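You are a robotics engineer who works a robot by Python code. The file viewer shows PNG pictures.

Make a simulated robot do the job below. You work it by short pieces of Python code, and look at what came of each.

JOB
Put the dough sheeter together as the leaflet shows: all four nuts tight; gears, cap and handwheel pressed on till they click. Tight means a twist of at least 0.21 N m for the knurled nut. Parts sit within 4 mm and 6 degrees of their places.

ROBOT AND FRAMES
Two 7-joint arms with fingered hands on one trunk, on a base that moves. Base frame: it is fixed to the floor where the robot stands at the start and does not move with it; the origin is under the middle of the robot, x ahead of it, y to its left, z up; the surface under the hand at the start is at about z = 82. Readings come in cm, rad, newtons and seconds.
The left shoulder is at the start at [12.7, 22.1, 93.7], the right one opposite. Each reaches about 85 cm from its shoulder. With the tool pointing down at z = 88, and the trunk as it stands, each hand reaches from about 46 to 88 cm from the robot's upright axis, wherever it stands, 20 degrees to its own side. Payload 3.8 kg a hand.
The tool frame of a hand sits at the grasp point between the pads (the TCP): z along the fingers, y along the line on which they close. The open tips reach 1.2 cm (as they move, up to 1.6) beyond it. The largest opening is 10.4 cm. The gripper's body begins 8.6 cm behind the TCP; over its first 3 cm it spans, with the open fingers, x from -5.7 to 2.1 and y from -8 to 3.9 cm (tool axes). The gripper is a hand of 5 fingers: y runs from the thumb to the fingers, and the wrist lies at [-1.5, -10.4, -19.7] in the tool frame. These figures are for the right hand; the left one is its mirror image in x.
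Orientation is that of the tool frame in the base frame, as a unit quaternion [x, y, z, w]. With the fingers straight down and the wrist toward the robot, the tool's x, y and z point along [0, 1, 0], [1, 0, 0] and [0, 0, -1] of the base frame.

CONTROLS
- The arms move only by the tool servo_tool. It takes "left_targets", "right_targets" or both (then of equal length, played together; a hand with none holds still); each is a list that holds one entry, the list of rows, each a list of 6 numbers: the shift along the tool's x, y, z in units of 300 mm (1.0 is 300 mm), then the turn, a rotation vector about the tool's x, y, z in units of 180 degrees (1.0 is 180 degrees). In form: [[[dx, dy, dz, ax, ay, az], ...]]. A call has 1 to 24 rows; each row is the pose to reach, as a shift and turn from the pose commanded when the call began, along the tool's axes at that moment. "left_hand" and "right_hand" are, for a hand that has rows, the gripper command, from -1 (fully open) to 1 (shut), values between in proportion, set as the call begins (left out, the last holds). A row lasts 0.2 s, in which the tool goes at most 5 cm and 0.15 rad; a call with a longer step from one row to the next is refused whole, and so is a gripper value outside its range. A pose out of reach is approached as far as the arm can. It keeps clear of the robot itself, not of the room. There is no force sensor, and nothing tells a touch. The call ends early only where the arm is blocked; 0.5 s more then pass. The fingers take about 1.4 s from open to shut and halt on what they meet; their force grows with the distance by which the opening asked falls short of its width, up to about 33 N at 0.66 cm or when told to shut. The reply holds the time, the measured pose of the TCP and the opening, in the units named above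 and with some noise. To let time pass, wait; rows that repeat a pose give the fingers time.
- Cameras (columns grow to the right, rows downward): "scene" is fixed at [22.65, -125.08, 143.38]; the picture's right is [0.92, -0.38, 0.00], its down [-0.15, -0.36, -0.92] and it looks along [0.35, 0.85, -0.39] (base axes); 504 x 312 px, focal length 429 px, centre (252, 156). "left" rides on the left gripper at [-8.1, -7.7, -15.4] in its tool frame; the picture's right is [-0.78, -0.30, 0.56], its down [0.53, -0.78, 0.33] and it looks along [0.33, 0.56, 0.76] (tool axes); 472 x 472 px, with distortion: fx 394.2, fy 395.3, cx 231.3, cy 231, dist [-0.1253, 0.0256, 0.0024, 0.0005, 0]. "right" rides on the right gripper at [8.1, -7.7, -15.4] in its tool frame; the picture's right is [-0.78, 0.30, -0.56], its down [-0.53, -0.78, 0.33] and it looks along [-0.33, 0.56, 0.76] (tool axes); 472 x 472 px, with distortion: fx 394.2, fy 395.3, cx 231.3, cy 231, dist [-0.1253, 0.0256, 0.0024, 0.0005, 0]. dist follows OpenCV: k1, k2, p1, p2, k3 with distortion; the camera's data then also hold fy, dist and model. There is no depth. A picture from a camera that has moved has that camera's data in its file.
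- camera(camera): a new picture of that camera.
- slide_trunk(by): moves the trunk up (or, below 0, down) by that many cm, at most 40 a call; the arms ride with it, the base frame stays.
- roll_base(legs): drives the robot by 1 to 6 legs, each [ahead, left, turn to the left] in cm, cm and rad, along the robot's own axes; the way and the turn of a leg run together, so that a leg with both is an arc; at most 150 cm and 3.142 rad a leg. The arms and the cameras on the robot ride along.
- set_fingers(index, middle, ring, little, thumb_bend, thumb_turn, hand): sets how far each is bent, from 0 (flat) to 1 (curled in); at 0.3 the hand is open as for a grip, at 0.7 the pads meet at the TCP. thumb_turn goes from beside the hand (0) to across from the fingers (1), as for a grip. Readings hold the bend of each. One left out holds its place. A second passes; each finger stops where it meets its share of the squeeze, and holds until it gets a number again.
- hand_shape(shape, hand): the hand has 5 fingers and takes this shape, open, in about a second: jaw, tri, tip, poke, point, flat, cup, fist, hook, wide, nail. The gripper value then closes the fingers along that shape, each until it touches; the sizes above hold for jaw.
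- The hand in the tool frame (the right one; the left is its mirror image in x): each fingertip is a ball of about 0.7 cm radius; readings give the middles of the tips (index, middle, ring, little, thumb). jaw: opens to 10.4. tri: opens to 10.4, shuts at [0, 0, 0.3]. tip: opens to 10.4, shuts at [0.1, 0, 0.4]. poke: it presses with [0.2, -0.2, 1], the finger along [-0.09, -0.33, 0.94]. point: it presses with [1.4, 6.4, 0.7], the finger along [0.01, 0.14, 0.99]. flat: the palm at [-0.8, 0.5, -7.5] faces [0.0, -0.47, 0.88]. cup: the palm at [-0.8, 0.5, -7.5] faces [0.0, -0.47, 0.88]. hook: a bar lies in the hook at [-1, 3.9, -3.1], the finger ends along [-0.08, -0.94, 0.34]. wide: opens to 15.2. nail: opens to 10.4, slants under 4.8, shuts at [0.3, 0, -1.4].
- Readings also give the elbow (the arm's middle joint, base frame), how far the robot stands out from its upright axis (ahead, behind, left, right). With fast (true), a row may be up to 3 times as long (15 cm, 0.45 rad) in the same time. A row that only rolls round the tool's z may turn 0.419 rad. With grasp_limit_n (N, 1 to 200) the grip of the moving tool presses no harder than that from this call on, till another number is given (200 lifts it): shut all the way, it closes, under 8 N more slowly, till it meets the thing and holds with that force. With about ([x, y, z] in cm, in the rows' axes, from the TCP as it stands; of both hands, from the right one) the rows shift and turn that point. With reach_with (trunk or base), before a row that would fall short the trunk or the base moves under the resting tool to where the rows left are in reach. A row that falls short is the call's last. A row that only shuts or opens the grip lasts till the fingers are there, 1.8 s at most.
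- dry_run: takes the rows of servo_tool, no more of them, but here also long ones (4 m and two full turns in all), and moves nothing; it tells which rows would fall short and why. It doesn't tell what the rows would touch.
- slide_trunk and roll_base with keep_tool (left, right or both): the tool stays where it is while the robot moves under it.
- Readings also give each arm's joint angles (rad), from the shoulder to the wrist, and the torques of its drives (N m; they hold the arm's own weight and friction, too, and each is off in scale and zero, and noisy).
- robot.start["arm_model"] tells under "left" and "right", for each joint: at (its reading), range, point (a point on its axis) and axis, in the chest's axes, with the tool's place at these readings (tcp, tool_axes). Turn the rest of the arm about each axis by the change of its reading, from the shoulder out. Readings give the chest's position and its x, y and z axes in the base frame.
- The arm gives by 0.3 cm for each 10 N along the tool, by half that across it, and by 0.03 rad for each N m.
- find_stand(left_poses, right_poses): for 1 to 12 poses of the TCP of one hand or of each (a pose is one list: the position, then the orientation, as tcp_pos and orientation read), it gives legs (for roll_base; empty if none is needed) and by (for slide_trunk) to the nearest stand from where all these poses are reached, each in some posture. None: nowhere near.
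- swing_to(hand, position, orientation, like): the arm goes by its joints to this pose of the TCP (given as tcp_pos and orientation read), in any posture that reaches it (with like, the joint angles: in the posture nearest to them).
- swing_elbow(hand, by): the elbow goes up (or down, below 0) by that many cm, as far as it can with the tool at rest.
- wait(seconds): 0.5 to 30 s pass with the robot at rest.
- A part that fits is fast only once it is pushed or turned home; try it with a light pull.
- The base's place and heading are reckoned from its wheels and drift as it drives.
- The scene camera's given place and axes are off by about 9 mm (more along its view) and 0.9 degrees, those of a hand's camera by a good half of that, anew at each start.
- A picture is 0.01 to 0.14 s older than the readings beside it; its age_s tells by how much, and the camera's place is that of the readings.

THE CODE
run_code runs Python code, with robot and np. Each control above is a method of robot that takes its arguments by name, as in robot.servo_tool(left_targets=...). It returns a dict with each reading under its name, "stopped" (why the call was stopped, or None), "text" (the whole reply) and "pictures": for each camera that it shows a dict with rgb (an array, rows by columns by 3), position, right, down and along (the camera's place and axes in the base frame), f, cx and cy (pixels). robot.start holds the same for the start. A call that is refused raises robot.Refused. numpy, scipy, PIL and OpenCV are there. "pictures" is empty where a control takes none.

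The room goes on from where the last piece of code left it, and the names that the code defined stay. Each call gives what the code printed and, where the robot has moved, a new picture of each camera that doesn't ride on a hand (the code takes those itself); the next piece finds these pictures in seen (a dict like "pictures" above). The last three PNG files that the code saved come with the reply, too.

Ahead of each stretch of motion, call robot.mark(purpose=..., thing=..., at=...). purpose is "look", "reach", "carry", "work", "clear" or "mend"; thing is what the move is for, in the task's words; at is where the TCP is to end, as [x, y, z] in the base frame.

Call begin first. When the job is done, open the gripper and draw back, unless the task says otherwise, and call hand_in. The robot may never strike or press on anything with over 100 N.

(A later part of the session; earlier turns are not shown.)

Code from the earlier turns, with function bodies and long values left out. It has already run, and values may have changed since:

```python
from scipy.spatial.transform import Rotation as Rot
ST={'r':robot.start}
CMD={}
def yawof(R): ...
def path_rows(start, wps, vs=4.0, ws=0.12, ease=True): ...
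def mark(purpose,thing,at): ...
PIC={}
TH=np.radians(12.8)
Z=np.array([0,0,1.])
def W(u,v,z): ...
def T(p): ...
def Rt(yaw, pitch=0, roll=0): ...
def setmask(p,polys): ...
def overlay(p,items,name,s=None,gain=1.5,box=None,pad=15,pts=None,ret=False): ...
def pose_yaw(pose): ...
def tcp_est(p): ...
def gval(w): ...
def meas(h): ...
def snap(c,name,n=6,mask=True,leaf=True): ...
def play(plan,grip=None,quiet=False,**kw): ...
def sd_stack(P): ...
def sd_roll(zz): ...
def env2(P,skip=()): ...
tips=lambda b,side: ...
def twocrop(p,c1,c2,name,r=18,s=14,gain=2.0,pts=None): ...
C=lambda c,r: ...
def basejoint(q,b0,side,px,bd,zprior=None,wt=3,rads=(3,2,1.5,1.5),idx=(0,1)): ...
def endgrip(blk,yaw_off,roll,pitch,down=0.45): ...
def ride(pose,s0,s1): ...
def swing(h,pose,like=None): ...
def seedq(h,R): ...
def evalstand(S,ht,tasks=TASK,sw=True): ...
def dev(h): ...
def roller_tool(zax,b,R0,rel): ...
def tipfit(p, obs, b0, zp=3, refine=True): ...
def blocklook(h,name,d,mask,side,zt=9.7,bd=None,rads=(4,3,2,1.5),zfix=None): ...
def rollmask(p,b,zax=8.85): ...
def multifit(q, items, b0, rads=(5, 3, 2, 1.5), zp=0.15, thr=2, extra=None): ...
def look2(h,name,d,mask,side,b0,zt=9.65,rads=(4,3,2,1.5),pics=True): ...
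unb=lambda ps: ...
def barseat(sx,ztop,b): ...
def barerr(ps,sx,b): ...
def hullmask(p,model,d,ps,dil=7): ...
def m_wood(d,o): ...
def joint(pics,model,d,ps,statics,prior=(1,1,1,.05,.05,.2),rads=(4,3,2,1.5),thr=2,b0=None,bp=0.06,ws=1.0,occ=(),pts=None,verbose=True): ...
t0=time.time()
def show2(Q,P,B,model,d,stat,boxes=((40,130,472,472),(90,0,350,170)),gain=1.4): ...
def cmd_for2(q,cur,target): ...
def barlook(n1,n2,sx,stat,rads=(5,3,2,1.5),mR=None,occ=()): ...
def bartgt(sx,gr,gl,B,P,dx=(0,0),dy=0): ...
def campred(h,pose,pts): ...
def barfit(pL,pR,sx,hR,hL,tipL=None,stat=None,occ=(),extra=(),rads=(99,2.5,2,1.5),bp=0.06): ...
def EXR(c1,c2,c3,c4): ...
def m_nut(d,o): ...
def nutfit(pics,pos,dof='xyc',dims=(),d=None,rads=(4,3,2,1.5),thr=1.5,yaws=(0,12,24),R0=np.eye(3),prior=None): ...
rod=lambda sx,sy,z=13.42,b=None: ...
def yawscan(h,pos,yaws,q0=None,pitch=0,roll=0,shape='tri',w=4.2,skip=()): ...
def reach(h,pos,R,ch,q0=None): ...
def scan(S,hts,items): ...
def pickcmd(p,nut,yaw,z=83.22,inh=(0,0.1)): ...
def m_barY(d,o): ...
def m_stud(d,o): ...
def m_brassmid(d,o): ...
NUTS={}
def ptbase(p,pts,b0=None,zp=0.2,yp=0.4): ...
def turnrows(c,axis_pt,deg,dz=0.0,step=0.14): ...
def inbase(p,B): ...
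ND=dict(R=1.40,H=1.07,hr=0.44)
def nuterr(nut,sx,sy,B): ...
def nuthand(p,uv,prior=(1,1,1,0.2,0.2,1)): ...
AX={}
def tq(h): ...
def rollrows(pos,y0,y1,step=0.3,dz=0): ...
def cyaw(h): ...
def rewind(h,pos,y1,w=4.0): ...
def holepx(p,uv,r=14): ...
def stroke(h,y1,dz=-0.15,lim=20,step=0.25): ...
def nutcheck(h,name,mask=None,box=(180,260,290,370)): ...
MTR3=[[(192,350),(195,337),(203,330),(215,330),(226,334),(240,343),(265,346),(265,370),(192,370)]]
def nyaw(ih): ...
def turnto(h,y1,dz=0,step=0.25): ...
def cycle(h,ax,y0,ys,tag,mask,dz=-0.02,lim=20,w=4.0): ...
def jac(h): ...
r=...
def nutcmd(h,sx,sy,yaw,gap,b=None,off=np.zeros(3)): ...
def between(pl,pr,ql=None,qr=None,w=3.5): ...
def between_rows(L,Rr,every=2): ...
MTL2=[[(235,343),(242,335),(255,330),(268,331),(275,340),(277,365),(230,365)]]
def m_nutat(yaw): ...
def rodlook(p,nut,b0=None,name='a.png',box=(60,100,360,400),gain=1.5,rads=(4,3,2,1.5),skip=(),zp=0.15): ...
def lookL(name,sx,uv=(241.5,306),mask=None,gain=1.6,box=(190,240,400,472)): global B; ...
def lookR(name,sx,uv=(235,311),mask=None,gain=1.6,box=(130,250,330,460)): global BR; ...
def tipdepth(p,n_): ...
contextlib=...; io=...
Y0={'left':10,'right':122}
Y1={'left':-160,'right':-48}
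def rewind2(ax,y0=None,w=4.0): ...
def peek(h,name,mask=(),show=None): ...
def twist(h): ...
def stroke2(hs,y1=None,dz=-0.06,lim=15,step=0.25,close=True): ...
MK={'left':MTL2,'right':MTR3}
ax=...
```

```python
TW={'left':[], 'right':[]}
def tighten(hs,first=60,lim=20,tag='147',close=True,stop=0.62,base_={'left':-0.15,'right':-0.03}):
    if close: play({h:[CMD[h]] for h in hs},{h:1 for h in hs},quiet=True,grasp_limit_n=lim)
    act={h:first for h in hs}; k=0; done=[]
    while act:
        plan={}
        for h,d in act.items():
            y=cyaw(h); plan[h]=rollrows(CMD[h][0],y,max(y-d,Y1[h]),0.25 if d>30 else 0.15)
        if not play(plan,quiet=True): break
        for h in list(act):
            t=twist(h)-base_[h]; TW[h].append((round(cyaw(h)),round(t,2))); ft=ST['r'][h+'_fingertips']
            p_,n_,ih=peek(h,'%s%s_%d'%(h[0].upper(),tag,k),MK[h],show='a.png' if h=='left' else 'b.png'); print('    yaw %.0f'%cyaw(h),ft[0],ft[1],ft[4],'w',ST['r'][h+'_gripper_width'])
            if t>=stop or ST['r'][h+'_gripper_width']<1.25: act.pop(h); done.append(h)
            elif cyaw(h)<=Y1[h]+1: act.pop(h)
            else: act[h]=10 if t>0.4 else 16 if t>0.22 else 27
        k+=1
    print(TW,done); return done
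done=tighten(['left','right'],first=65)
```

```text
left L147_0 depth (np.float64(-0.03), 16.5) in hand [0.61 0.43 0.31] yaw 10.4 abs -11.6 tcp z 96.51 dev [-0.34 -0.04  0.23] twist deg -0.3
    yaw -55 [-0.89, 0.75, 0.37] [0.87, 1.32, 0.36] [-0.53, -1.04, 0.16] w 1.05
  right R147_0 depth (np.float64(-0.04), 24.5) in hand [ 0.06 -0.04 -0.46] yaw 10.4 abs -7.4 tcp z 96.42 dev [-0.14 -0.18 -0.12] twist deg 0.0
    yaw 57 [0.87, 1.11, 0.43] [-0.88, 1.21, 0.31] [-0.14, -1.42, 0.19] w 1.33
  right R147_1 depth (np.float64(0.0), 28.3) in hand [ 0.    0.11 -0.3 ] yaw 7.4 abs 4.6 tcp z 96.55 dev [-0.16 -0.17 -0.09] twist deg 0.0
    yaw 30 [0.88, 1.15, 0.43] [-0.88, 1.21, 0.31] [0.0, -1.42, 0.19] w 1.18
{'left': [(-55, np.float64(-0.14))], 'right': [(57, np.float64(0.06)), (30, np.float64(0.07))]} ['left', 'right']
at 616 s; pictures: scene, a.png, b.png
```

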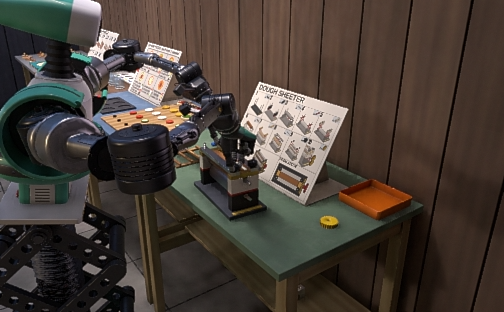

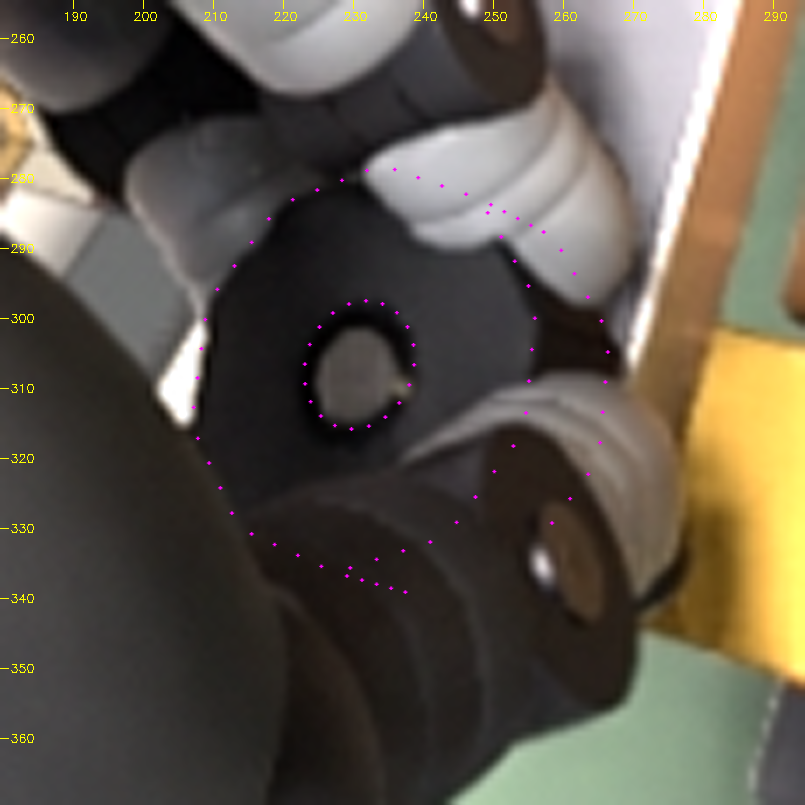

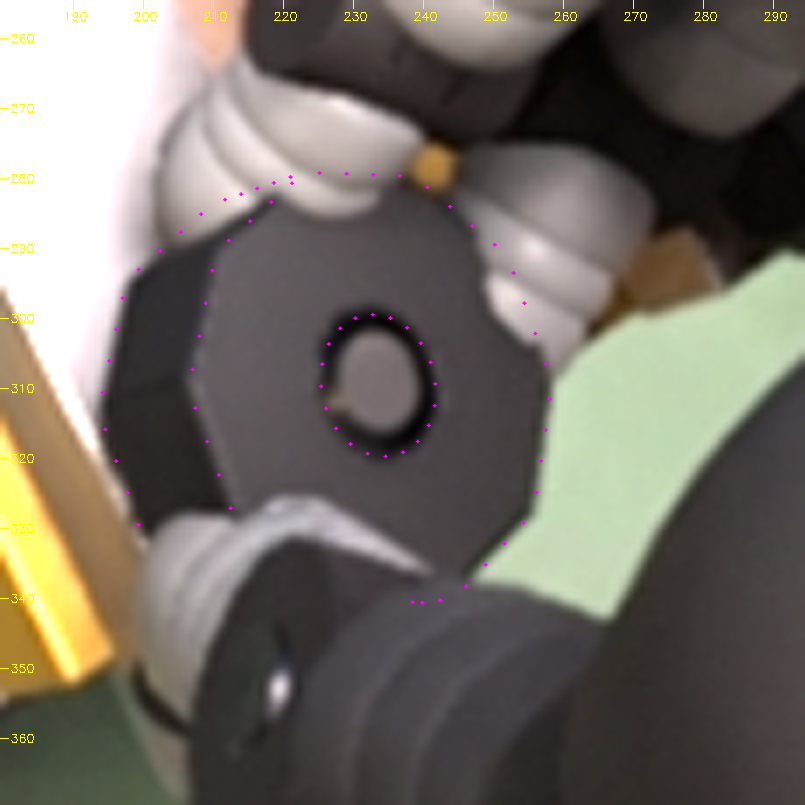

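```python
play({h:[CMD[h]] for h in ('left','right')},{'left':gval(4.0),'right':gval(4.0)},grasp_limit_n=200)
for k in PIC:
    if k[0] in 'LR' and k[1:4].isdigit() and int(k[1:4])>=107 and (k.endswith('c') or '147' in k or k[0]=='R' and k[1:4] in('107','109','111','113','115','118','119','121','124','125','128','130')):
        q=PIC[k]; h=q['cam']; rd=q['rd']; ft=rd[h+'_fingertips']; print(k,rd[h+'_gripper_width'],ft[0],ft[1],ft[4],rd[h+'_bend'],'z %.2f'%tcp_est(q)[0][2],'yaw %.0f'%((yawof(q['cmd'][h][1])-np.degrees(TH)+180)%360-180))
o=[peek(h,'%s148o'%h[0].upper(),show=s) for h,s in (('left','a.png'),('right','b.png'))]
```

```text
left uvz [ 59.84 -21.11  96.48] d [0.04 0.17 0.08] drot [0.  0.  0.1] yaw -54.9 z [ 0.  0. -1.] w 4.16 q [ 2.02  1.07 -1.81  2.2   1.33 -0.96  0.64] elb [ 49.  21. 118.] t 617.6
right uvz [ 52.19 -39.48  96.67] d [ 0.05 -0.04  0.09] drot [ 0.2 -0.1  0. ] yaw 30.0 z [ 0.  0. -1.] w 3.98 q [ 1.91  1.03 -1.69  2.13  1.52 -0.92  0.26] elb [ 18. -66. 117.] t 617.6
R107 1.53 [0.97, 1.38, 0.34] [-0.98, 1.59, 0.51] [0.01, -1.76, 0.27] [0.65, 0.63, 1.0, 1.0, 0.63, 1.0] z 96.81 yaw -48
R109 1.81 [0.9, 1.61, 0.42] [-0.98, 1.58, 0.44] [0.05, -1.68, 0.31] [0.63, 0.63, 1.0, 1.0, 0.62, 1.0] z 96.60 yaw -48
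R111 1.69 [0.89, 1.52, 0.38] [-0.78, 1.35, 0.32] [0.01, -1.8, 0.34] [0.63, 0.65, 1.0, 1.0, 0.61, 1.0] z 96.35 yaw -48
R113 1.85 [0.89, 1.37, 0.4] [-0.96, 1.45, 0.39] [0.11, -1.82, 0.17] [0.64, 0.64, 1.0, 1.0, 0.61, 1.0] z 96.62 yaw -48
R115 1.61 [0.88, 1.41, 0.36] [-0.9, 1.56, 0.34] [0.05, -1.72, 0.28] [0.64, 0.63, 1.0, 1.0, 0.62, 1.0] z 96.58 yaw 77
R118 1.65 [0.88, 1.48, 0.32] [-0.9, 1.63, 0.45] [-0.07, -1.85, 0.31] [0.64, 0.63, 1.0, 1.0, 0.62, 1.0] z 96.50 yaw 35
R119 1.58 [0.88, 1.48, 0.32] [-0.9, 1.63, 0.45] [0.11, -1.71, 0.32] [0.63, 0.64, 1.0, 1.0, 0.63, 1.0] z 96.38 yaw -48
R121 1.68 [1.01, 1.55, 0.36] [-0.95, 1.44, 0.48] [0.01, -1.81, 0.26] [0.64, 0.64, 1.0, 1.0, 0.62, 1.0] z 96.40 yaw 68
R124 1.49 [0.99, 1.34, 0.54] [-0.86, 1.55, 0.43] [0.0, -1.88, 0.33] [0.64, 0.63, 1.0, 1.0, 0.61, 1.0] z 96.52 yaw 22
R125 1.49 [0.99, 1.34, 0.54] [-0.86, 1.55, 0.43] [0.1, -1.79, 0.32] [0.64, 0.63, 1.0, 1.0, 0.61, 1.0] z 96.49 yaw -32
R128 1.66 [1.08, 1.35, 0.42] [-0.81, 1.59, 0.43] [-0.03, -1.83, 0.38] [0.65, 0.63, 1.0, 1.0, 0.62, 1.0] z 96.60 yaw 50
R130 1.73 [0.95, 1.31, 0.28] [-0.85, 1.64, 0.45] [-0.15, -1.7, 0.22] [0.65, 0.62, 1.0, 1.0, 0.62, 1.0] z 96.66 yaw -22
L143_0c 1.83 [-0.82, 1.55, 0.43] [0.94, 1.55, 0.41] [0.03, -1.75, 0.38] [0.64, 0.64, 1.0, 1.0, 0.62, 1.0] z 96.76 yaw -160
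R143_0c 1.89 [0.76, 1.58, 0.47] [-0.88, 1.46, 0.27] [-0.12, -1.77, 0.32] [0.63, 0.65, 1.0, 1.0, 0.62, 1.0] z 96.65 yaw -48
L143_1c 1.9 [-1.03, 1.41, 0.22] [0.92, 1.64, 0.34] [-0.12, -1.82, 0.38] [0.65, 0.63, 1.0, 1.0, 0.62, 1.0] z 96.65 yaw -160
R143_1c 1.58 [0.92, 1.36, 0.3] [-0.78, 1.5, 0.54] [0.02, -1.87, 0.3] [0.64, 0.63, 1.0, 1.0, 0.61, 1.0] z 96.71 yaw -48
L143_2c 1.9 [-0.95, 1.47, 0.37] [0.94, 1.66, 0.38] [0.02, -1.96, 0.32] [0.64, 0.64, 1.0, 1.0, 0.61, 1.0] z 96.69 yaw -160
R143_2c 1.8 [0.89, 1.45, 0.4] [-0.85, 1.63, 0.39] [-0.15, -1.82, 0.35] [0.64, 0.63, 1.0, 1.0, 0.62, 1.0] z 96.53 yaw -48
L144_0c 1.85 [-0.96, 1.65, 0.41] [0.77, 1.47, 0.44] [-0.01, -1.96, 0.32] [0.63, 0.65, 1.0, 1.0, 0.62, 1.0] z 96.56 yaw -160
R144_0c 1.72 [0.96, 1.62, 0.45] [-0.9, 1.45, 0.32] [0.06, -1.76, 0.25] [0.63, 0.65, 1.0, 1.0, 0.62, 1.0] z 96.51 yaw -48
L144_1c 1.95 [-0.89, 1.54, 0.42] [1.03, 1.54, 0.39] [0.1, -1.73, 0.31] [0.63, 0.64, 1.0, 1.0, 0.62, 1.0] z 96.59 yaw -160
R144_1c 1.94 [0.9, 1.61, 0.45] [-0.85, 1.6, 0.28] [-0.16, -1.75, 0.15] [0.64, 0.64, 1.0, 1.0, 0.62, 1.0] z 96.53 yaw -48
L144_2c 1.73 [-0.72, 1.3, 0.29] [0.86, 1.37, 0.37] [-0.26, -1.49, 0.18] [0.67, 0.66, 1.0, 1.0, 0.63, 1.0] z 96.60 yaw -160
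R144_2c 1.43 [0.86, 1.21, 0.3] [-0.98, 1.13, 0.25] [-0.15, -1.56, 0.24] [0.67, 0.68, 1.0, 1.0, 0.63, 1.0] z 96.56 yaw -48
L145c 1.23 [-0.76, 1.09, 0.34] [0.94, 0.94, 0.31] [-0.2, -1.52, 0.34] [0.68, 0.69, 1.0, 1.0, 0.64, 1.0] z 96.43 yaw -160
R145c 0.68 [0.86, 1.18, 0.37] [-0.95, 0.39, 0.19] [-0.6, -1.18, 0.17] [0.65, 0.71, 1.0, 1.0, 0.65, 1.0] z 96.53 yaw -48
L147_0 1.05 [-0.89, 0.75, 0.37] [0.87, 1.32, 0.36] [-0.53, -1.04, 0.16] [0.7, 0.66, 1.0, 1.0, 0.65, 0.99] z 96.51 yaw -55
R147_0 1.33 [0.87, 1.11, 0.43] [-0.88, 1.21, 0.31] [-0.14, -1.42, 0.19] [0.67, 0.68, 1.0, 1.0, 0.64, 1.0] z 96.42 yaw 57
R147_1 1.18 [0.88, 1.15, 0.43] [-0.88, 1.21, 0.31] [0.0, -1.42, 0.19] [0.66, 0.67, 1.0, 1.0, 0.64, 1.0] z 96.55 yaw 30
  left L148o depth (np.float64(-0.01), 28.8) in hand [-0.02  0.08 -0.22] yaw 11.3 abs -12.2 tcp z 96.64 dev [0.04 0.17 0.08] twist deg 0.1
  right R148o depth (np.float64(-0.02), 29.9) in hand [-0.06  0.02 -0.15] yaw 8.9 abs 3.2 tcp z 96.62 dev [ 0.05 -0.04  0.09] twist deg 0.0
at 618 s; pictures: scene, a.png, b.png
```

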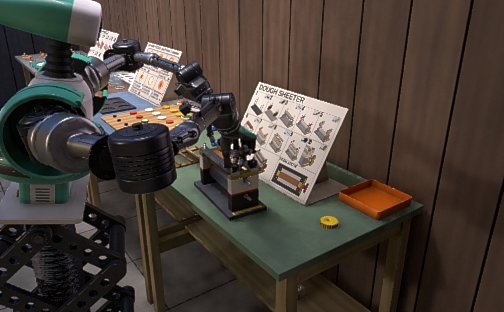

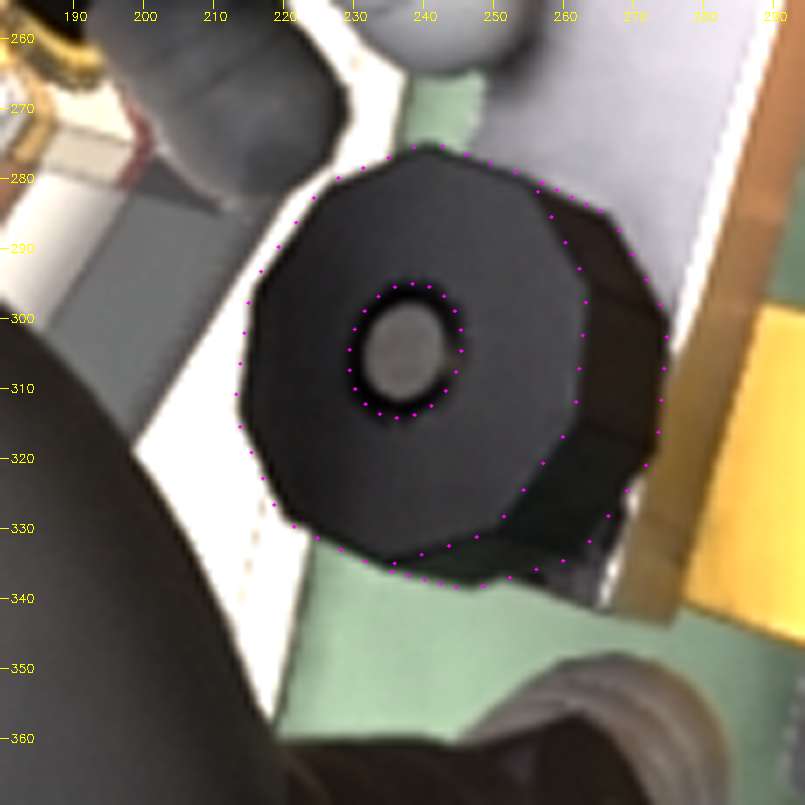

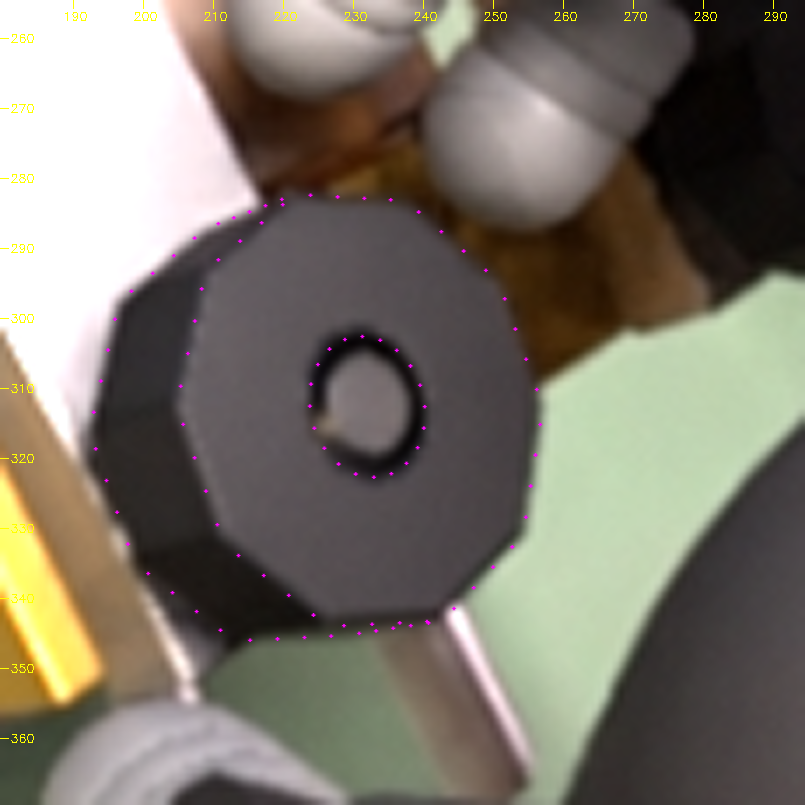

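```python
import inspect
pl=snap('left','L160',mask=False,leaf=False); pr=snap('right','R160',mask=False,leaf=False)
from PIL import Image
im=np.hstack([np.asarray(pl['rgb']),np.asarray(pr['rgb'])]).astype(float)
im=np.clip(255*(im/255)**0.7,0,255).astype(np.uint8)
Image.fromarray(im).resize((944*2,472*2),Image.LANCZOS).save('a.png')
print(ST['r']['left_fingertips'],ST['r']['right_fingertips'],TW)
```

```text
[[-0.89, 2.66, 0.45], [0.84, 2.67, 0.42], [2.5, -0.71, -5.58], [3.65, -0.77, -6.18], [-0.01, -2.84, 0.36]] [[0.91, 2.72, 0.46], [-0.78, 2.75, 0.36], [-2.49, -0.68, -5.52], [-3.57, -0.79, -6.17], [0.01, -2.75, 0.32]] {'left': [(-55, np.float64(-0.14))], 'right': [(57, np.float64(0.06)), (30, np.float64(0.07))]}
at 618 s; pictures: a.png
```

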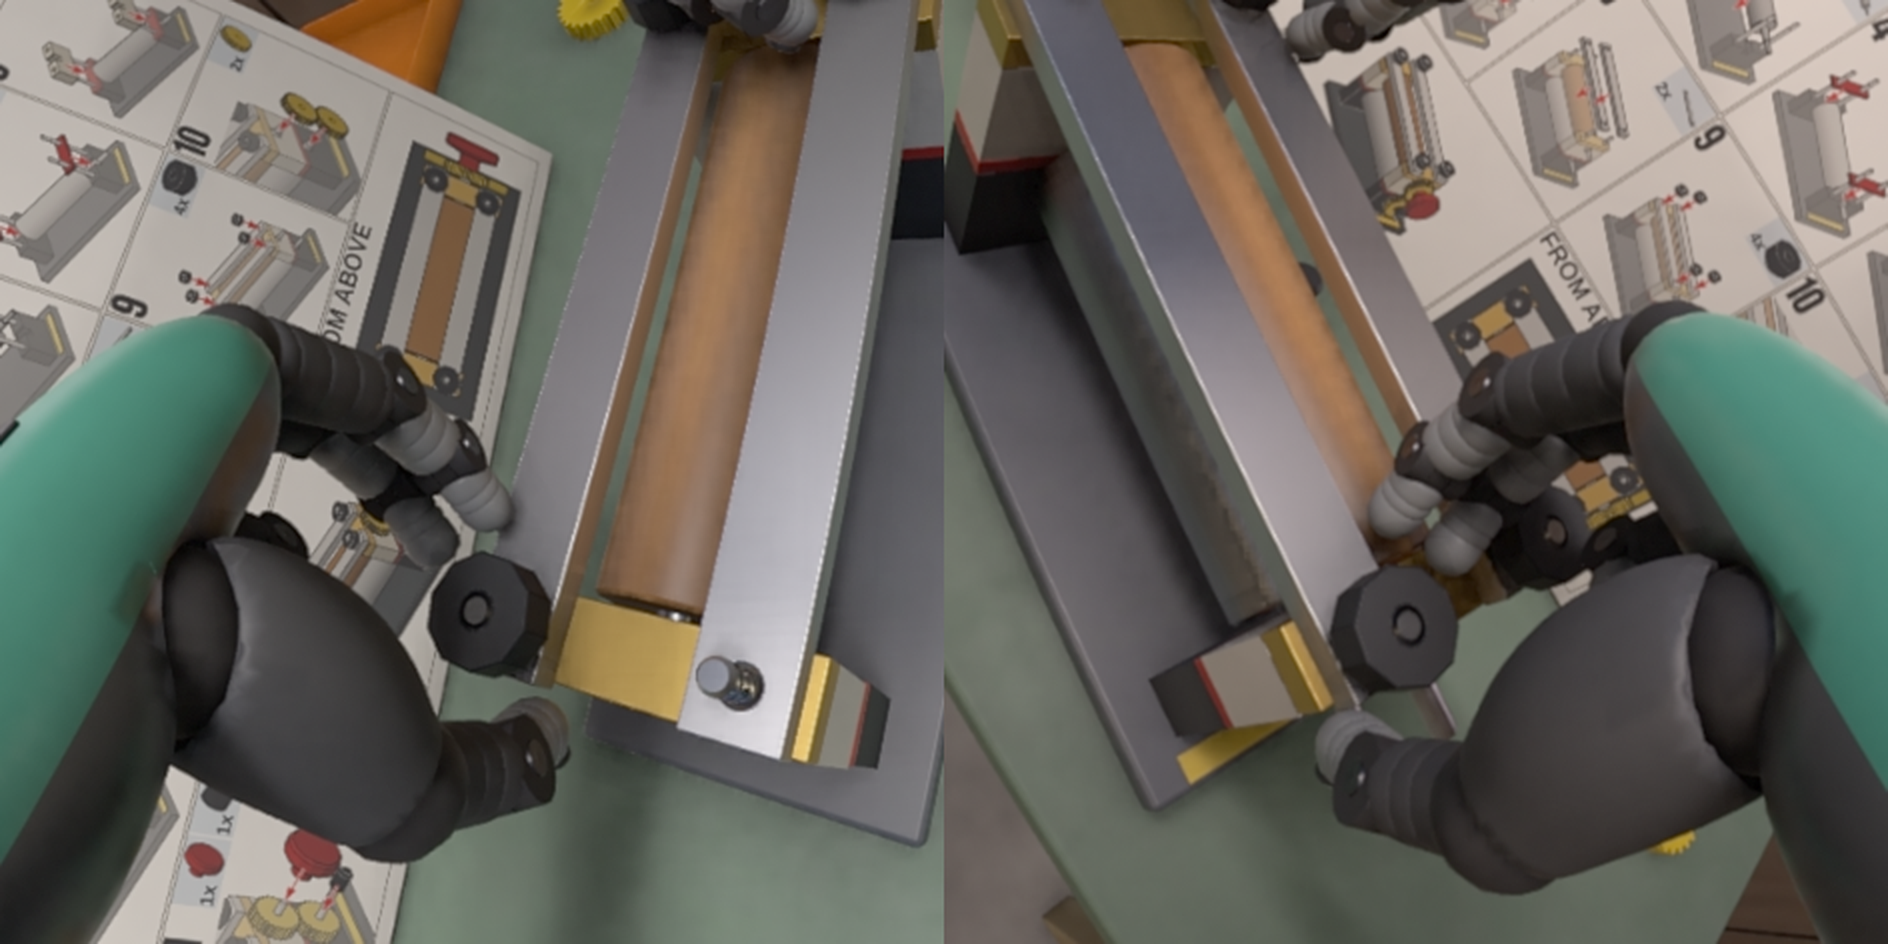

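```python
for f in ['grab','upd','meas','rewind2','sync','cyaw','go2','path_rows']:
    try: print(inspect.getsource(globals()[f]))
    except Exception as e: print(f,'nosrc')
print(Y0,Y1); print(ST['r']['text'])
import time
t0=time.time(); r=robot.camera(camera='right'); print(time.time()-t0, r['t'], list(r.keys()))
```

```text
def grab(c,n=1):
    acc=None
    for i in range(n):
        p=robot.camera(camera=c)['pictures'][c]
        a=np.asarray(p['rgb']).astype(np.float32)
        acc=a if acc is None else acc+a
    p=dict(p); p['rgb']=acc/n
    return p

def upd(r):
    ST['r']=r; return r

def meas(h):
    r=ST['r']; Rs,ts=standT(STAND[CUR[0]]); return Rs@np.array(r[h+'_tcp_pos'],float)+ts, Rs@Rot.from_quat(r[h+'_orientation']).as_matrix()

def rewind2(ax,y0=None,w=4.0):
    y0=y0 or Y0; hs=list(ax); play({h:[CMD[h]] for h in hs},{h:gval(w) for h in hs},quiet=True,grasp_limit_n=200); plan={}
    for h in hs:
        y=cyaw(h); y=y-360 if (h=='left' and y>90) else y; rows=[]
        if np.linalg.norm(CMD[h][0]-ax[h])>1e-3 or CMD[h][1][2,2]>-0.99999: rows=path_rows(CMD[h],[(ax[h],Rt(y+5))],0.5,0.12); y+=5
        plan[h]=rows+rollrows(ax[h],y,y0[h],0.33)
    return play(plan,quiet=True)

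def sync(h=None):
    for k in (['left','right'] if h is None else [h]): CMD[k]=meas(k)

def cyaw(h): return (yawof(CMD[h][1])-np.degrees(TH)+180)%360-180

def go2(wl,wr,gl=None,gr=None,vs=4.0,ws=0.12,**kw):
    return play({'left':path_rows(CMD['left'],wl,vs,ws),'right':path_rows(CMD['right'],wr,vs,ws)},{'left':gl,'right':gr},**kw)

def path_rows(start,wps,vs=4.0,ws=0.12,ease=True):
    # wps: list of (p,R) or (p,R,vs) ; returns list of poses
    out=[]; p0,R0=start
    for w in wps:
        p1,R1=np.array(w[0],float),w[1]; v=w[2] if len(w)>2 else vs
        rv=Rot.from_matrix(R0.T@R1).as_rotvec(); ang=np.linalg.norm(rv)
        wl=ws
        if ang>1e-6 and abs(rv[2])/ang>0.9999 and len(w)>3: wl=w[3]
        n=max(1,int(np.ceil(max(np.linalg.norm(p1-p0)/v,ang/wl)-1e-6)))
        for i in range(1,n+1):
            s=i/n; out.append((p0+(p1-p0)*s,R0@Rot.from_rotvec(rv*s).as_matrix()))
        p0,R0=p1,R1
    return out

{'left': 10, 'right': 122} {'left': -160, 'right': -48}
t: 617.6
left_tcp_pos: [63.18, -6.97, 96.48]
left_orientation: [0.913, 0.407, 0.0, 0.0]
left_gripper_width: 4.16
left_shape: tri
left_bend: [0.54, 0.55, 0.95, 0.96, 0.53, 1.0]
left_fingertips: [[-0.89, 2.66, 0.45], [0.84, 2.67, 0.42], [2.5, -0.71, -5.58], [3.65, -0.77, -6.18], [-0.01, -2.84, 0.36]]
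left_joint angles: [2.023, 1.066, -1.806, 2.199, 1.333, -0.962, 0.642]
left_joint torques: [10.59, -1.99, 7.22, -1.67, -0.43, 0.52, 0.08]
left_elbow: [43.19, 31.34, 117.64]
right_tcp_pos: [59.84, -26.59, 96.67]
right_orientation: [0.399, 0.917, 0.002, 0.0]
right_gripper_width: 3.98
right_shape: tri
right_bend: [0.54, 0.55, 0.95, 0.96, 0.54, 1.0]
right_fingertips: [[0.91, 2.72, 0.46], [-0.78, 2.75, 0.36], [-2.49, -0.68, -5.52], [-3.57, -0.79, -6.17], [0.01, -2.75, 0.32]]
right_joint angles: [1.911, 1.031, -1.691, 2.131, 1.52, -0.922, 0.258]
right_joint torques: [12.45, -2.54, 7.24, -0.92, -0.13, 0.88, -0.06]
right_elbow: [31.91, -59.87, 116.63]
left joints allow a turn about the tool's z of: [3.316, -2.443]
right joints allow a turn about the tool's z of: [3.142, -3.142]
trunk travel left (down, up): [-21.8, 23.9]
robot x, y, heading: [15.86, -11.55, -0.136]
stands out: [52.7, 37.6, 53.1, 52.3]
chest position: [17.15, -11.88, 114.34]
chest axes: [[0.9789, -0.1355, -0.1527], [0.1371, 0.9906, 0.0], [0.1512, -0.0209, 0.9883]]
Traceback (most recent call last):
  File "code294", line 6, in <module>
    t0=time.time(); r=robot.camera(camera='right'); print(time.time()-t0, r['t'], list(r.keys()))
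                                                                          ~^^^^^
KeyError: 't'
at 618 s; pictures: none, as the robot has not moved
```

```python
def tight2(h,steps,lim=16,stop=0.62,b0=None,tag='x',wmin=1.3):
    b0={'left':-0.15,'right':-0.03}[h] if b0 is None else b0
    play({h:[CMD[h]]},{h:1},quiet=True,grasp_limit_n=lim); r=ST['r']; print('closed w',r[h+'_gripper_width'],r[h+'_fingertips'][:2],r[h+'_fingertips'][4],'tw %.2f'%(twist(h)-b0))
    res='end'
    for k,d in enumerate(steps):
        y=cyaw(h); y=y-360 if (h=='left' and y>90) else y
        y1=max(y-d,Y1[h])
        if y-y1<1: break
        if not play({h:rollrows(CMD[h][0],y,y1,0.28 if d>30 else 0.2)},quiet=True): res='stop'; break
        r=ST['r']; t=twist(h)-b0; w=r[h+'_gripper_width']
        print('yaw %.0f tw %.2f w %.2f'%(y1,t,w),r[h+'_fingertips'][:2],r[h+'_fingertips'][4],'dev',dev(h).round(2),'tq',tq(h)[4:],'t',r['t'])
        snap(h,'%s%s_%d'%(h[0].upper(),tag,k),n=1,mask=False,leaf=False)
        if t>=stop: res='tight'; break
        if w<wmin: res='slip'; break
    play({h:[CMD[h]]},{h:gval(4.0)},quiet=True,grasp_limit_n=200)
    print(res); return res
mark('work','knurled nuts',CMD['right'][0])
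play({'left':rollrows(CMD['left'][0],cyaw('left'),10,0.33),'right':rollrows(CMD['right'][0],cyaw('right'),122,0.33)},quiet=True)
p0=snap('right','R161s',n=3,mask=False,leaf=False)
res=tight2('right',[75,25,20,15,15,10,10],tag='161')
p,n_,ih=peek('right','R161e',MK['right'],show='b.png')
ims=[np.asarray(PIC[k]['rgb'])[230:400,150:320] for k in PIC if k.startswith('R161')]
im=np.hstack(ims); Image.fromarray(np.clip(255*(im/255)**0.6,0,255).astype(np.uint8)).resize((im.shape[1]*2,im.shape[0]*2),Image.LANCZOS).save('a.png')
```

```text
closed w 2.02 [[0.86, 1.54, 0.43], [-0.89, 1.66, 0.45]] [-0.08, -1.87, 0.31] tw -0.24
yaw 47 tw 0.08 w 1.70 [[0.99, 1.47, 0.42], [-0.96, 1.49, 0.37]] [-0.08, -1.87, 0.31] dev [-0.05  0.09 -0.02] tq [ 0.34  0.49 -0.07] t 622.6
yaw 22 tw 0.07 w 1.74 [[0.99, 1.47, 0.42], [-0.96, 1.49, 0.37]] [-0.07, -1.93, 0.27] dev [-0.02  0.11 -0.04] tq [-0.26  0.82  0.04] t 623.7
yaw 2 tw 0.05 w 1.78 [[0.99, 1.47, 0.42], [-0.96, 1.49, 0.37]] [-0.03, -1.86, 0.29] dev [-0.05  0.12 -0.03] tq [-0.65  0.47  0.08] t 624.5
yaw -13 tw 0.10 w 1.73 [[1.02, 1.39, 0.34], [-0.96, 1.49, 0.37]] [-0.2, -1.8, 0.3] dev [-0.01  0.14 -0.04] tq [-0.8  -0.25  0.03] t 625.4
yaw -28 tw 0.40 w 1.68 [[1.02, 1.39, 0.34], [-0.96, 1.49, 0.37]] [-0.09, -1.77, 0.32] dev [-0.05  0.1  -0.05] tq [-0.45  0.04  0.02] t 626.2
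yaw -38 tw 0.44 w 1.68 [[0.99, 1.47, 0.38], [-0.96, 1.49, 0.37]] [-0.09, -1.77, 0.32] dev [-0.05  0.1  -0.04] tq [-0.03 -0.22  0.03] t 626.7
yaw -48 tw 0.38 w 1.67 [[0.99, 1.47, 0.38], [-0.96, 1.49, 0.37]] [-0.14, -1.78, 0.26] dev [-0.08  0.07 -0.04] tq [-0.09 -0.24  0.  ] t 627.3
end
  right R161e depth (np.float64(-0.03), 8.2) in hand [-0.04  0.19 -0.16] yaw 13.0 abs -6.7 tcp z 96.53 dev [-0.06  0.01 -0.04] twist deg 0.2
at 629 s; pictures: scene, b.png
```

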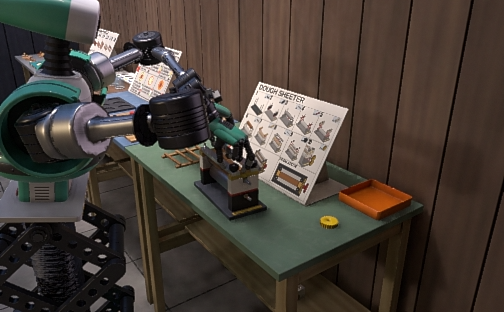

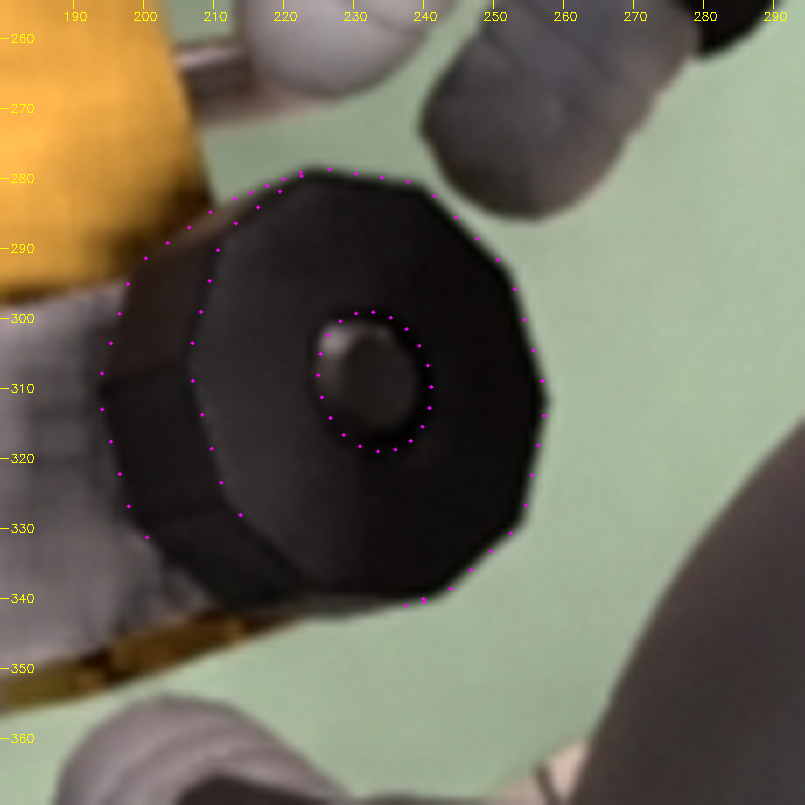

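```python
play({'right':rollrows(CMD['right'][0],cyaw('right'),22,0.33)},quiet=True)
res=tight2('right',[14,10,8,8,8,8,8],lim=18,tag='162')
p,n_,ih=peek('right','R162e',MK['right'],show='b.png')
p,n_,ih=peek('left','L162s',MK['left'],show='a.png')
```

```text
closed w 1.84 [[0.93, 1.56, 0.4], [-0.83, 1.83, 0.32]] [0.04, -1.71, 0.28] tw -0.18
yaw 8 tw 0.03 w 1.63 [[0.91, 1.43, 0.38], [-0.93, 1.75, 0.45]] [-0.35, -1.67, 0.3] dev [-0.16  0.22  0.  ] tq [-1.23 -0.19 -0.1 ] t 632.7
yaw -2 tw 0.22 w 1.65 [[0.97, 1.49, 0.49], [-0.93, 1.75, 0.45]] [-0.35, -1.67, 0.3] dev [-0.16  0.24 -0.02] tq [-1.5  -0.49 -0.04] t 633.4
yaw -10 tw 0.50 w 1.70 [[0.97, 1.49, 0.49], [-0.92, 1.73, 0.44]] [-0.29, -1.67, 0.18] dev [-0.11  0.21 -0.04] tq [-1.73 -0.4   0.07] t 634.1
yaw -18 tw 0.48 w 1.70 [[0.96, 1.36, 0.4], [-0.92, 1.73, 0.44]] [-0.29, -1.67, 0.18] dev [-0.18  0.22 -0.11] tq [-1.49 -0.73  0.16] t 634.8
yaw -26 tw 0.60 w 1.68 [[0.96, 1.36, 0.4], [-0.8, 1.76, 0.37]] [-0.26, -1.7, 0.35] dev [-0.16  0.27 -0.09] tq [-1.23 -1.05  0.13] t 635.5
yaw -34 tw 0.48 w 1.34 [[0.83, 0.97, 0.33], [-0.98, 1.42, 0.35]] [1.39, 0.29, -0.44] dev [ 0.6   0.22 -0.05] tq [ 1.16 -2.79 -0.59] t 636.2
yaw -42 tw 0.02 w 0.80 [[0.93, 0.9, 0.39], [-0.92, 1.25, 0.44]] [1.4, 0.29, -0.35] dev [0.58 0.11 0.18] tq [ 2.23 -2.24 -0.65] t 636.9
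slip
  right R162e depth (np.float64(-0.01), 8.3) in hand [ 0.05  0.22 -0.16] yaw 8.9 abs 2.9 tcp z 96.62 dev [-0.1  -0.02 -0.04] twist deg -0.1
  left L162s depth (np.float64(0.0), 14.1) in hand [-0.1   0.19 -0.21] yaw 3.5 abs -11.5 tcp z 96.53 dev [-0.21  0.09  0.03] twist deg -0.1
at 639 s; pictures: scene, b.png, a.png
```

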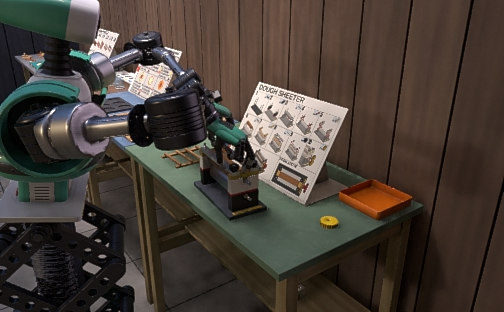

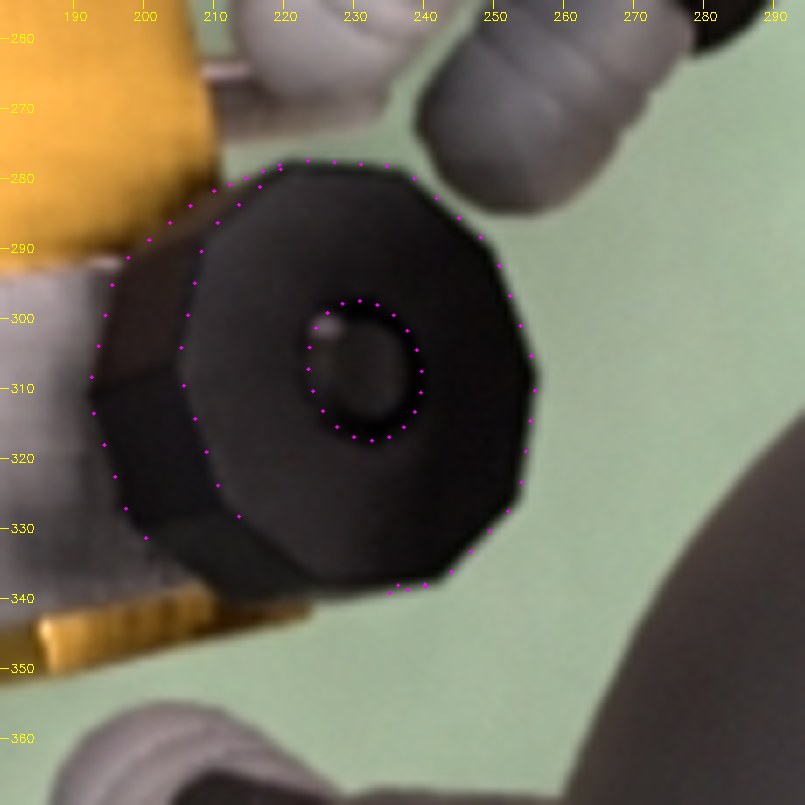

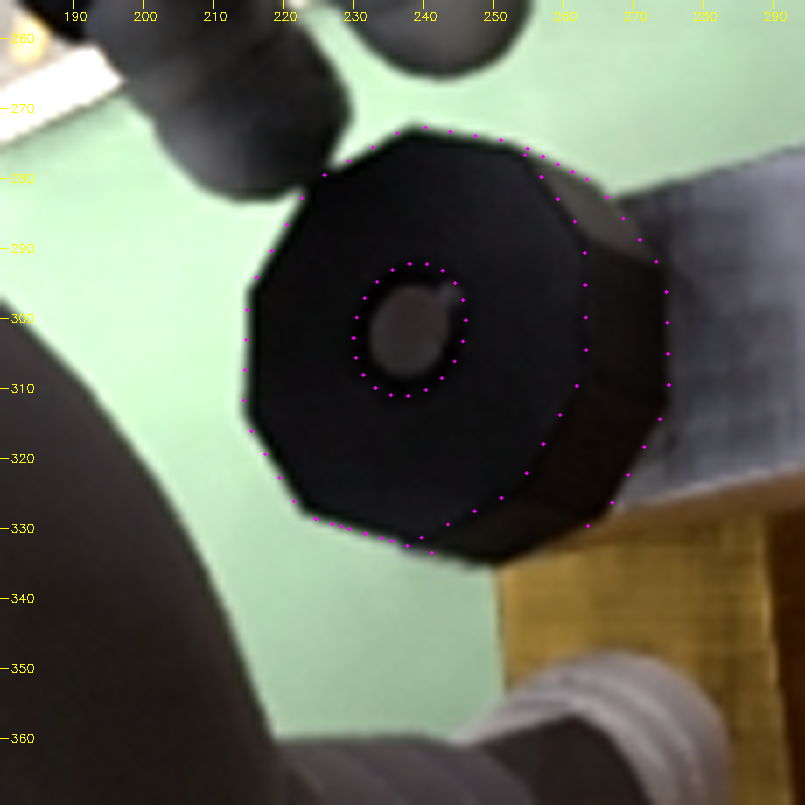

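```python
def absyaw(name,h):
    p=PIC[name]; setmask(p,list(MK[h]))
    with contextlib.redirect_stdout(io.StringIO()): n_,ih=nuthand(p,holepx(p,(233,311) if h=='right' else (239,307),10))
    R=tcp_est(p)[1]
    print(name,'cmd yaw %.0f'%((yawof(p['cmd'][h][1])-np.degrees(TH)+180)%360-180),'in hand',ih[0].round(2),'yaw %.1f abs %.1f'%(nyaw(ih),(pose_yaw(n_)+18)%36-18),tipdepth(p,n_),T(n_[0]).round(2))
    return n_
for k in PIC:
    if k.startswith(('R161','R162')): n_=absyaw(k,'right')
ims=[np.asarray(PIC[k]['rgb'])[240:390,160:310] for k in PIC if k.startswith('R162')]
im=np.vstack([np.hstack(ims[:4]),np.hstack(ims[4:8])]); Image.fromarray(np.clip(255*(im/255)**0.6,0,255).astype(np.uint8)).resize((im.shape[1]*3,im.shape[0]*3),Image.LANCZOS).save('a.png')
```

```text
R161s cmd yaw 122 in hand [-0.02  0.06 -0.22] yaw -6.6 abs 2.6 (np.float64(0.0), 22.7) [ 52.23 -39.55  96.75]
R161_0 cmd yaw 47 in hand [ 0.02 -0.04 -0.29] yaw -11.0 abs 4.0 (np.float64(-0.03), 32.5) [ 52.13 -39.53  96.81]
R161_1 cmd yaw 22 in hand [-0.01 -0.04 -0.29] yaw -11.5 abs 15.5 (np.float64(-0.04), 26.4) [ 52.12 -39.46  96.74]
R161_2 cmd yaw 2 in hand [-0.04 -0.01 -0.29] yaw -12.0 abs -3.9 (np.float64(-0.03), 23.5) [ 52.16 -39.51  96.95]
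R161_3 cmd yaw -13 in hand [-0.08  0.01 -0.27] yaw -16.8 abs -14.1 (np.float64(-0.03), 22.3) [ 52.18 -39.43  96.88]
R161_4 cmd yaw -28 in hand [-0.05  0.05 -0.25] yaw -13.9 abs 4.1 (np.float64(-0.03), 10.6) [ 52.11 -39.49  96.76]
R161_5 cmd yaw -38 in hand [-0.06  0.09 -0.2 ] yaw -14.4 abs -5.3 (np.float64(-0.04), 8.0) [ 52.26 -39.51  96.83]
R161_6 cmd yaw -48 in hand [-0.05  0.1  -0.17] yaw 14.2 abs -7.9 (np.float64(-0.05), 8.5) [ 52.11 -39.53  96.66]
R161e cmd yaw -48 in hand [-0.    0.38 -1.14] yaw -12.6 abs -17.2 (np.float64(0.52), 0.5) [ 52.34 -39.65  97.68]
R162_0 cmd yaw 8 in hand [-0.18  0.09 -0.28] yaw -4.4 abs -5.7 (np.float64(-0.04), 26.1) [ 52.11 -39.37  96.8 ]
R162_1 cmd yaw -2 in hand [-0.19  0.14 -0.27] yaw -8.4 abs -11.4 (np.float64(-0.04), 22.6) [ 52.22 -39.39  96.79]
R162_2 cmd yaw -10 in hand [-0.16  0.13 -0.27] yaw -7.9 abs 16.5 (np.float64(-0.04), 21.8) [ 52.09 -39.44  96.71]
R162_3 cmd yaw -18 in hand [-0.2   0.12 -0.26] yaw -9.6 abs 10.0 (np.float64(-0.05), 20.8) [ 52.08 -39.44  96.82]
R162_4 cmd yaw -26 in hand [-0.24  0.16 -0.22] yaw -11.3 abs 4.0 (np.float64(-0.04), 13.4) [ 52.25 -39.62  96.88]
R162_5 cmd yaw -34 in hand [ 0.9  -0.13 -0.93] yaw 7.3 abs 13.1 (np.float64(-0.07), -0.0) [ 53.23 -38.37  97.47]
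R162_6 cmd yaw -42 in hand [ 0.78  0.03 -0.73] yaw 3.6 abs 8.4 (np.float64(-0.22), 0.8) [ 53.19 -38.74  97.44]
R162e cmd yaw -42 in hand [ 0.05  0.22 -0.16] yaw 8.9 abs 2.9 (np.float64(-0.01), 8.3) [ 52.25 -39.58  96.78]
at 639 s; pictures: a.png
```

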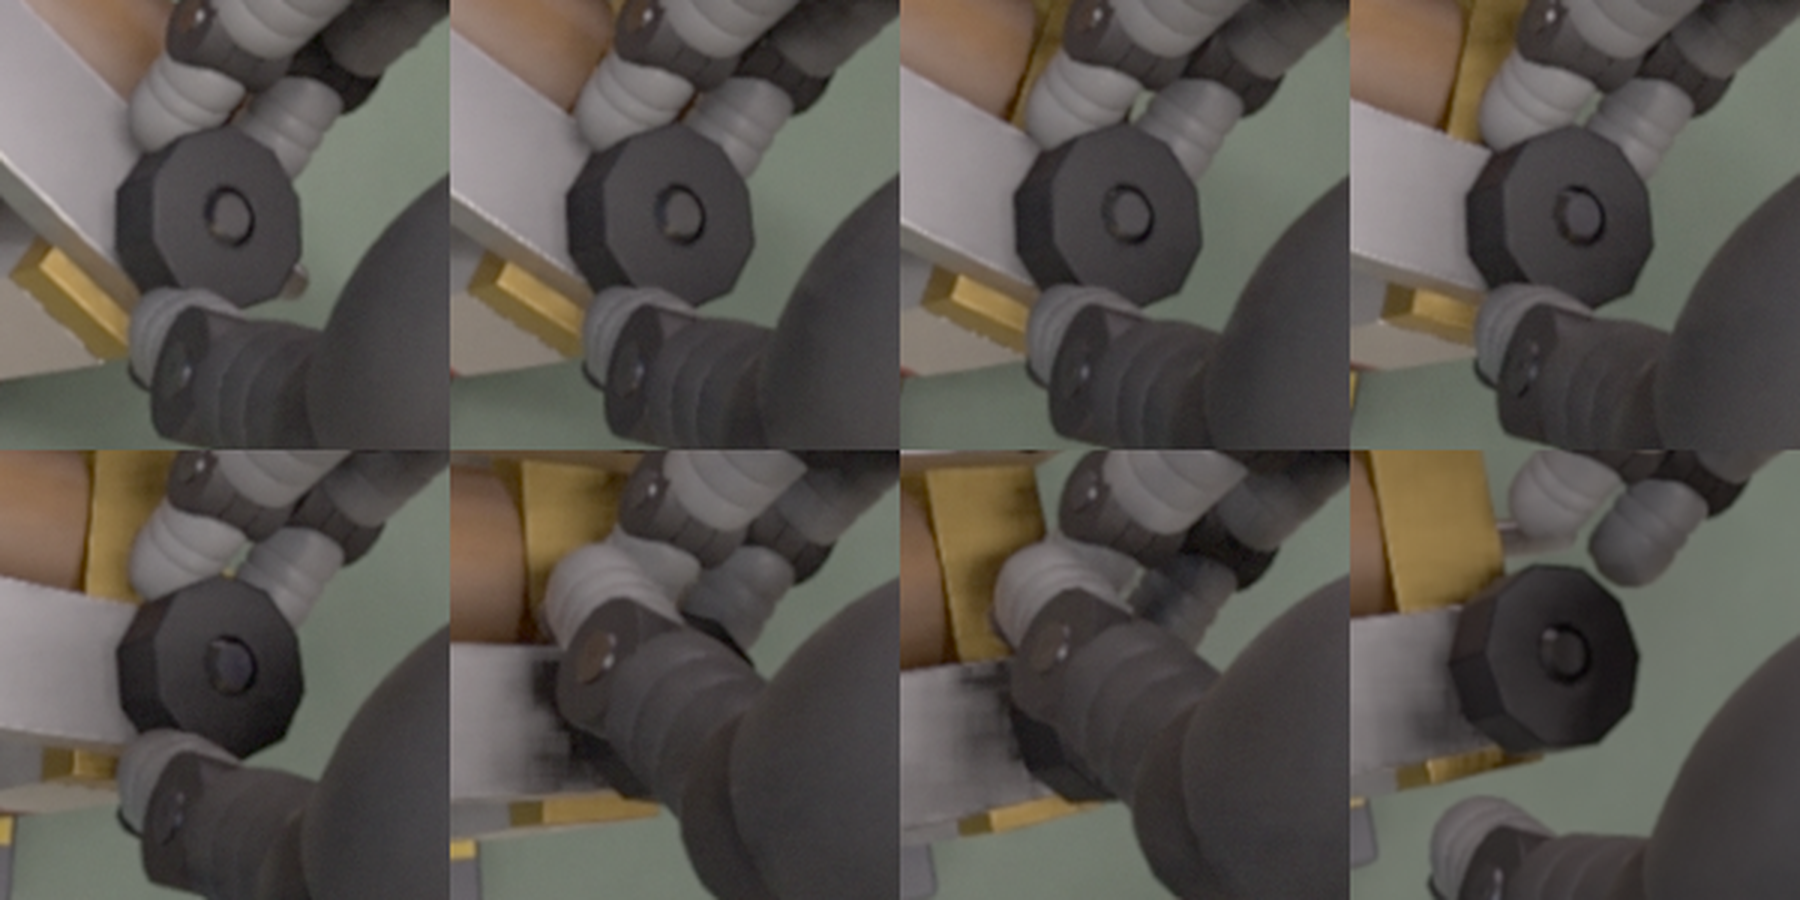

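```python
NUTS[(-1,-1)]=2.9
mark('work','knurled nut',CMD['left'][0])
res=tight2('left',[80,25,20,15,10,10,10],tag='163',stop=0.58)
p=snap('left','L163e',n=4,mask=False,leaf=False)
for k in PIC:
    if k.startswith('L163'): n_=absyaw(k,'left')
ims=[np.asarray(PIC[k]['rgb'])[240:390,160:310] for k in PIC if k.startswith('L163')]
while len(ims)<8: ims.append(ims[-1]*0)
im=np.vstack([np.hstack(ims[:4]),np.hstack(ims[4:8])]); Image.fromarray(np.clip(255*(im/255)**0.6,0,255).astype(np.uint8)).resize((im.shape[1]*2,im.shape[0]*2),Image.LANCZOS).save('a.png')
```

```text
closed w 2.15 [[-0.88, 1.65, 0.38], [0.91, 1.83, 0.39]] [-0.01, -1.81, 0.36] tw 0.06
yaw -70 tw -0.01 w 1.94 [[-0.9, 1.57, 0.49], [0.86, 1.68, 0.31]] [-0.04, -1.64, 0.16] dev [-0.    0.23  0.15] tq [0.04 0.76 0.06] t 641.5
yaw -95 tw -0.10 w 1.93 [[-0.9, 1.57, 0.49], [0.92, 1.77, 0.43]] [-0.01, -1.73, 0.35] dev [-0.03  0.24  0.18] tq [0.55 0.32 0.08] t 642.7
yaw -115 tw 0.16 w 1.94 [[-0.78, 1.61, 0.34], [0.92, 1.77, 0.43]] [-0.03, -1.76, 0.34] dev [-0.05  0.23  0.16] tq [0.72 0.21 0.08] t 643.6
yaw -130 tw 0.03 w 2.00 [[-0.9, 1.49, 0.44], [1.03, 1.69, 0.33]] [-0.11, -1.66, 0.28] dev [-0.01  0.25  0.12] tq [ 0.91 -0.05  0.05] t 644.6
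yaw -140 tw 0.38 w 2.02 [[-1.0, 1.53, 0.42], [0.79, 1.73, 0.29]] [-0.13, -1.75, 0.19] dev [0.05 0.18 0.03] tq [ 0.88 -0.01 -0.05] t 645.3
yaw -150 tw 0.29 w 2.01 [[-0.86, 1.52, 0.33], [0.78, 1.63, 0.3]] [-0.1, -1.75, 0.22] dev [0.03 0.19 0.06] tq [ 1.16 -0.41  0.  ] t 645.9
yaw -160 tw 0.65 w 2.01 [[-0.86, 1.52, 0.33], [0.78, 1.63, 0.3]] [-0.21, -1.75, 0.36] dev [0.02 0.16 0.04] tq [ 0.97 -0.2  -0.1 ] t 646.6
tight
L163_0 cmd yaw -70 in hand [-0.03  0.1  -0.27] yaw 3.7 abs 16.1 (np.float64(-0.03), 25.1) [ 59.93 -21.24  96.78]
L163_1 cmd yaw -95 in hand [ 0.04  0.08 -0.24] yaw 2.5 abs -7.8 (np.float64(-0.05), 26.1) [ 59.93 -21.18  96.71]
L163_2 cmd yaw -115 in hand [ 0.08  0.03 -0.28] yaw -0.1 abs 10.9 (np.float64(-0.05), 29.5) [ 59.92 -21.17  96.93]
L163_3 cmd yaw -130 in hand [ 0.07  0.05 -0.31] yaw -3.8 abs -0.3 (np.float64(-0.04), 25.9) [ 59.97 -21.04  96.85]
L163_4 cmd yaw -140 in hand [ 0.06  0.04 -0.35] yaw -2.5 abs -11.3 (np.float64(-0.03), 24.4) [ 59.87 -21.14  96.79]
L163_5 cmd yaw -150 in hand [ 0.09  0.02 -0.3 ] yaw -4.1 abs 16.3 (np.float64(-0.04), 19.9) [ 59.93 -21.12  96.77]
L163_6 cmd yaw -160 in hand [ 0.05 -0.03 -0.37] yaw -7.0 abs 9.3 (np.float64(-0.05), 24.3) [ 59.96 -21.21  96.86]
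L163e cmd yaw -160 in hand [ 0.08 -0.11 -0.38] yaw -8.6 abs 10.5 (np.float64(-0.03), 27.3) [ 59.93 -21.17  96.85]
at 648 s; pictures: scene, a.png
```

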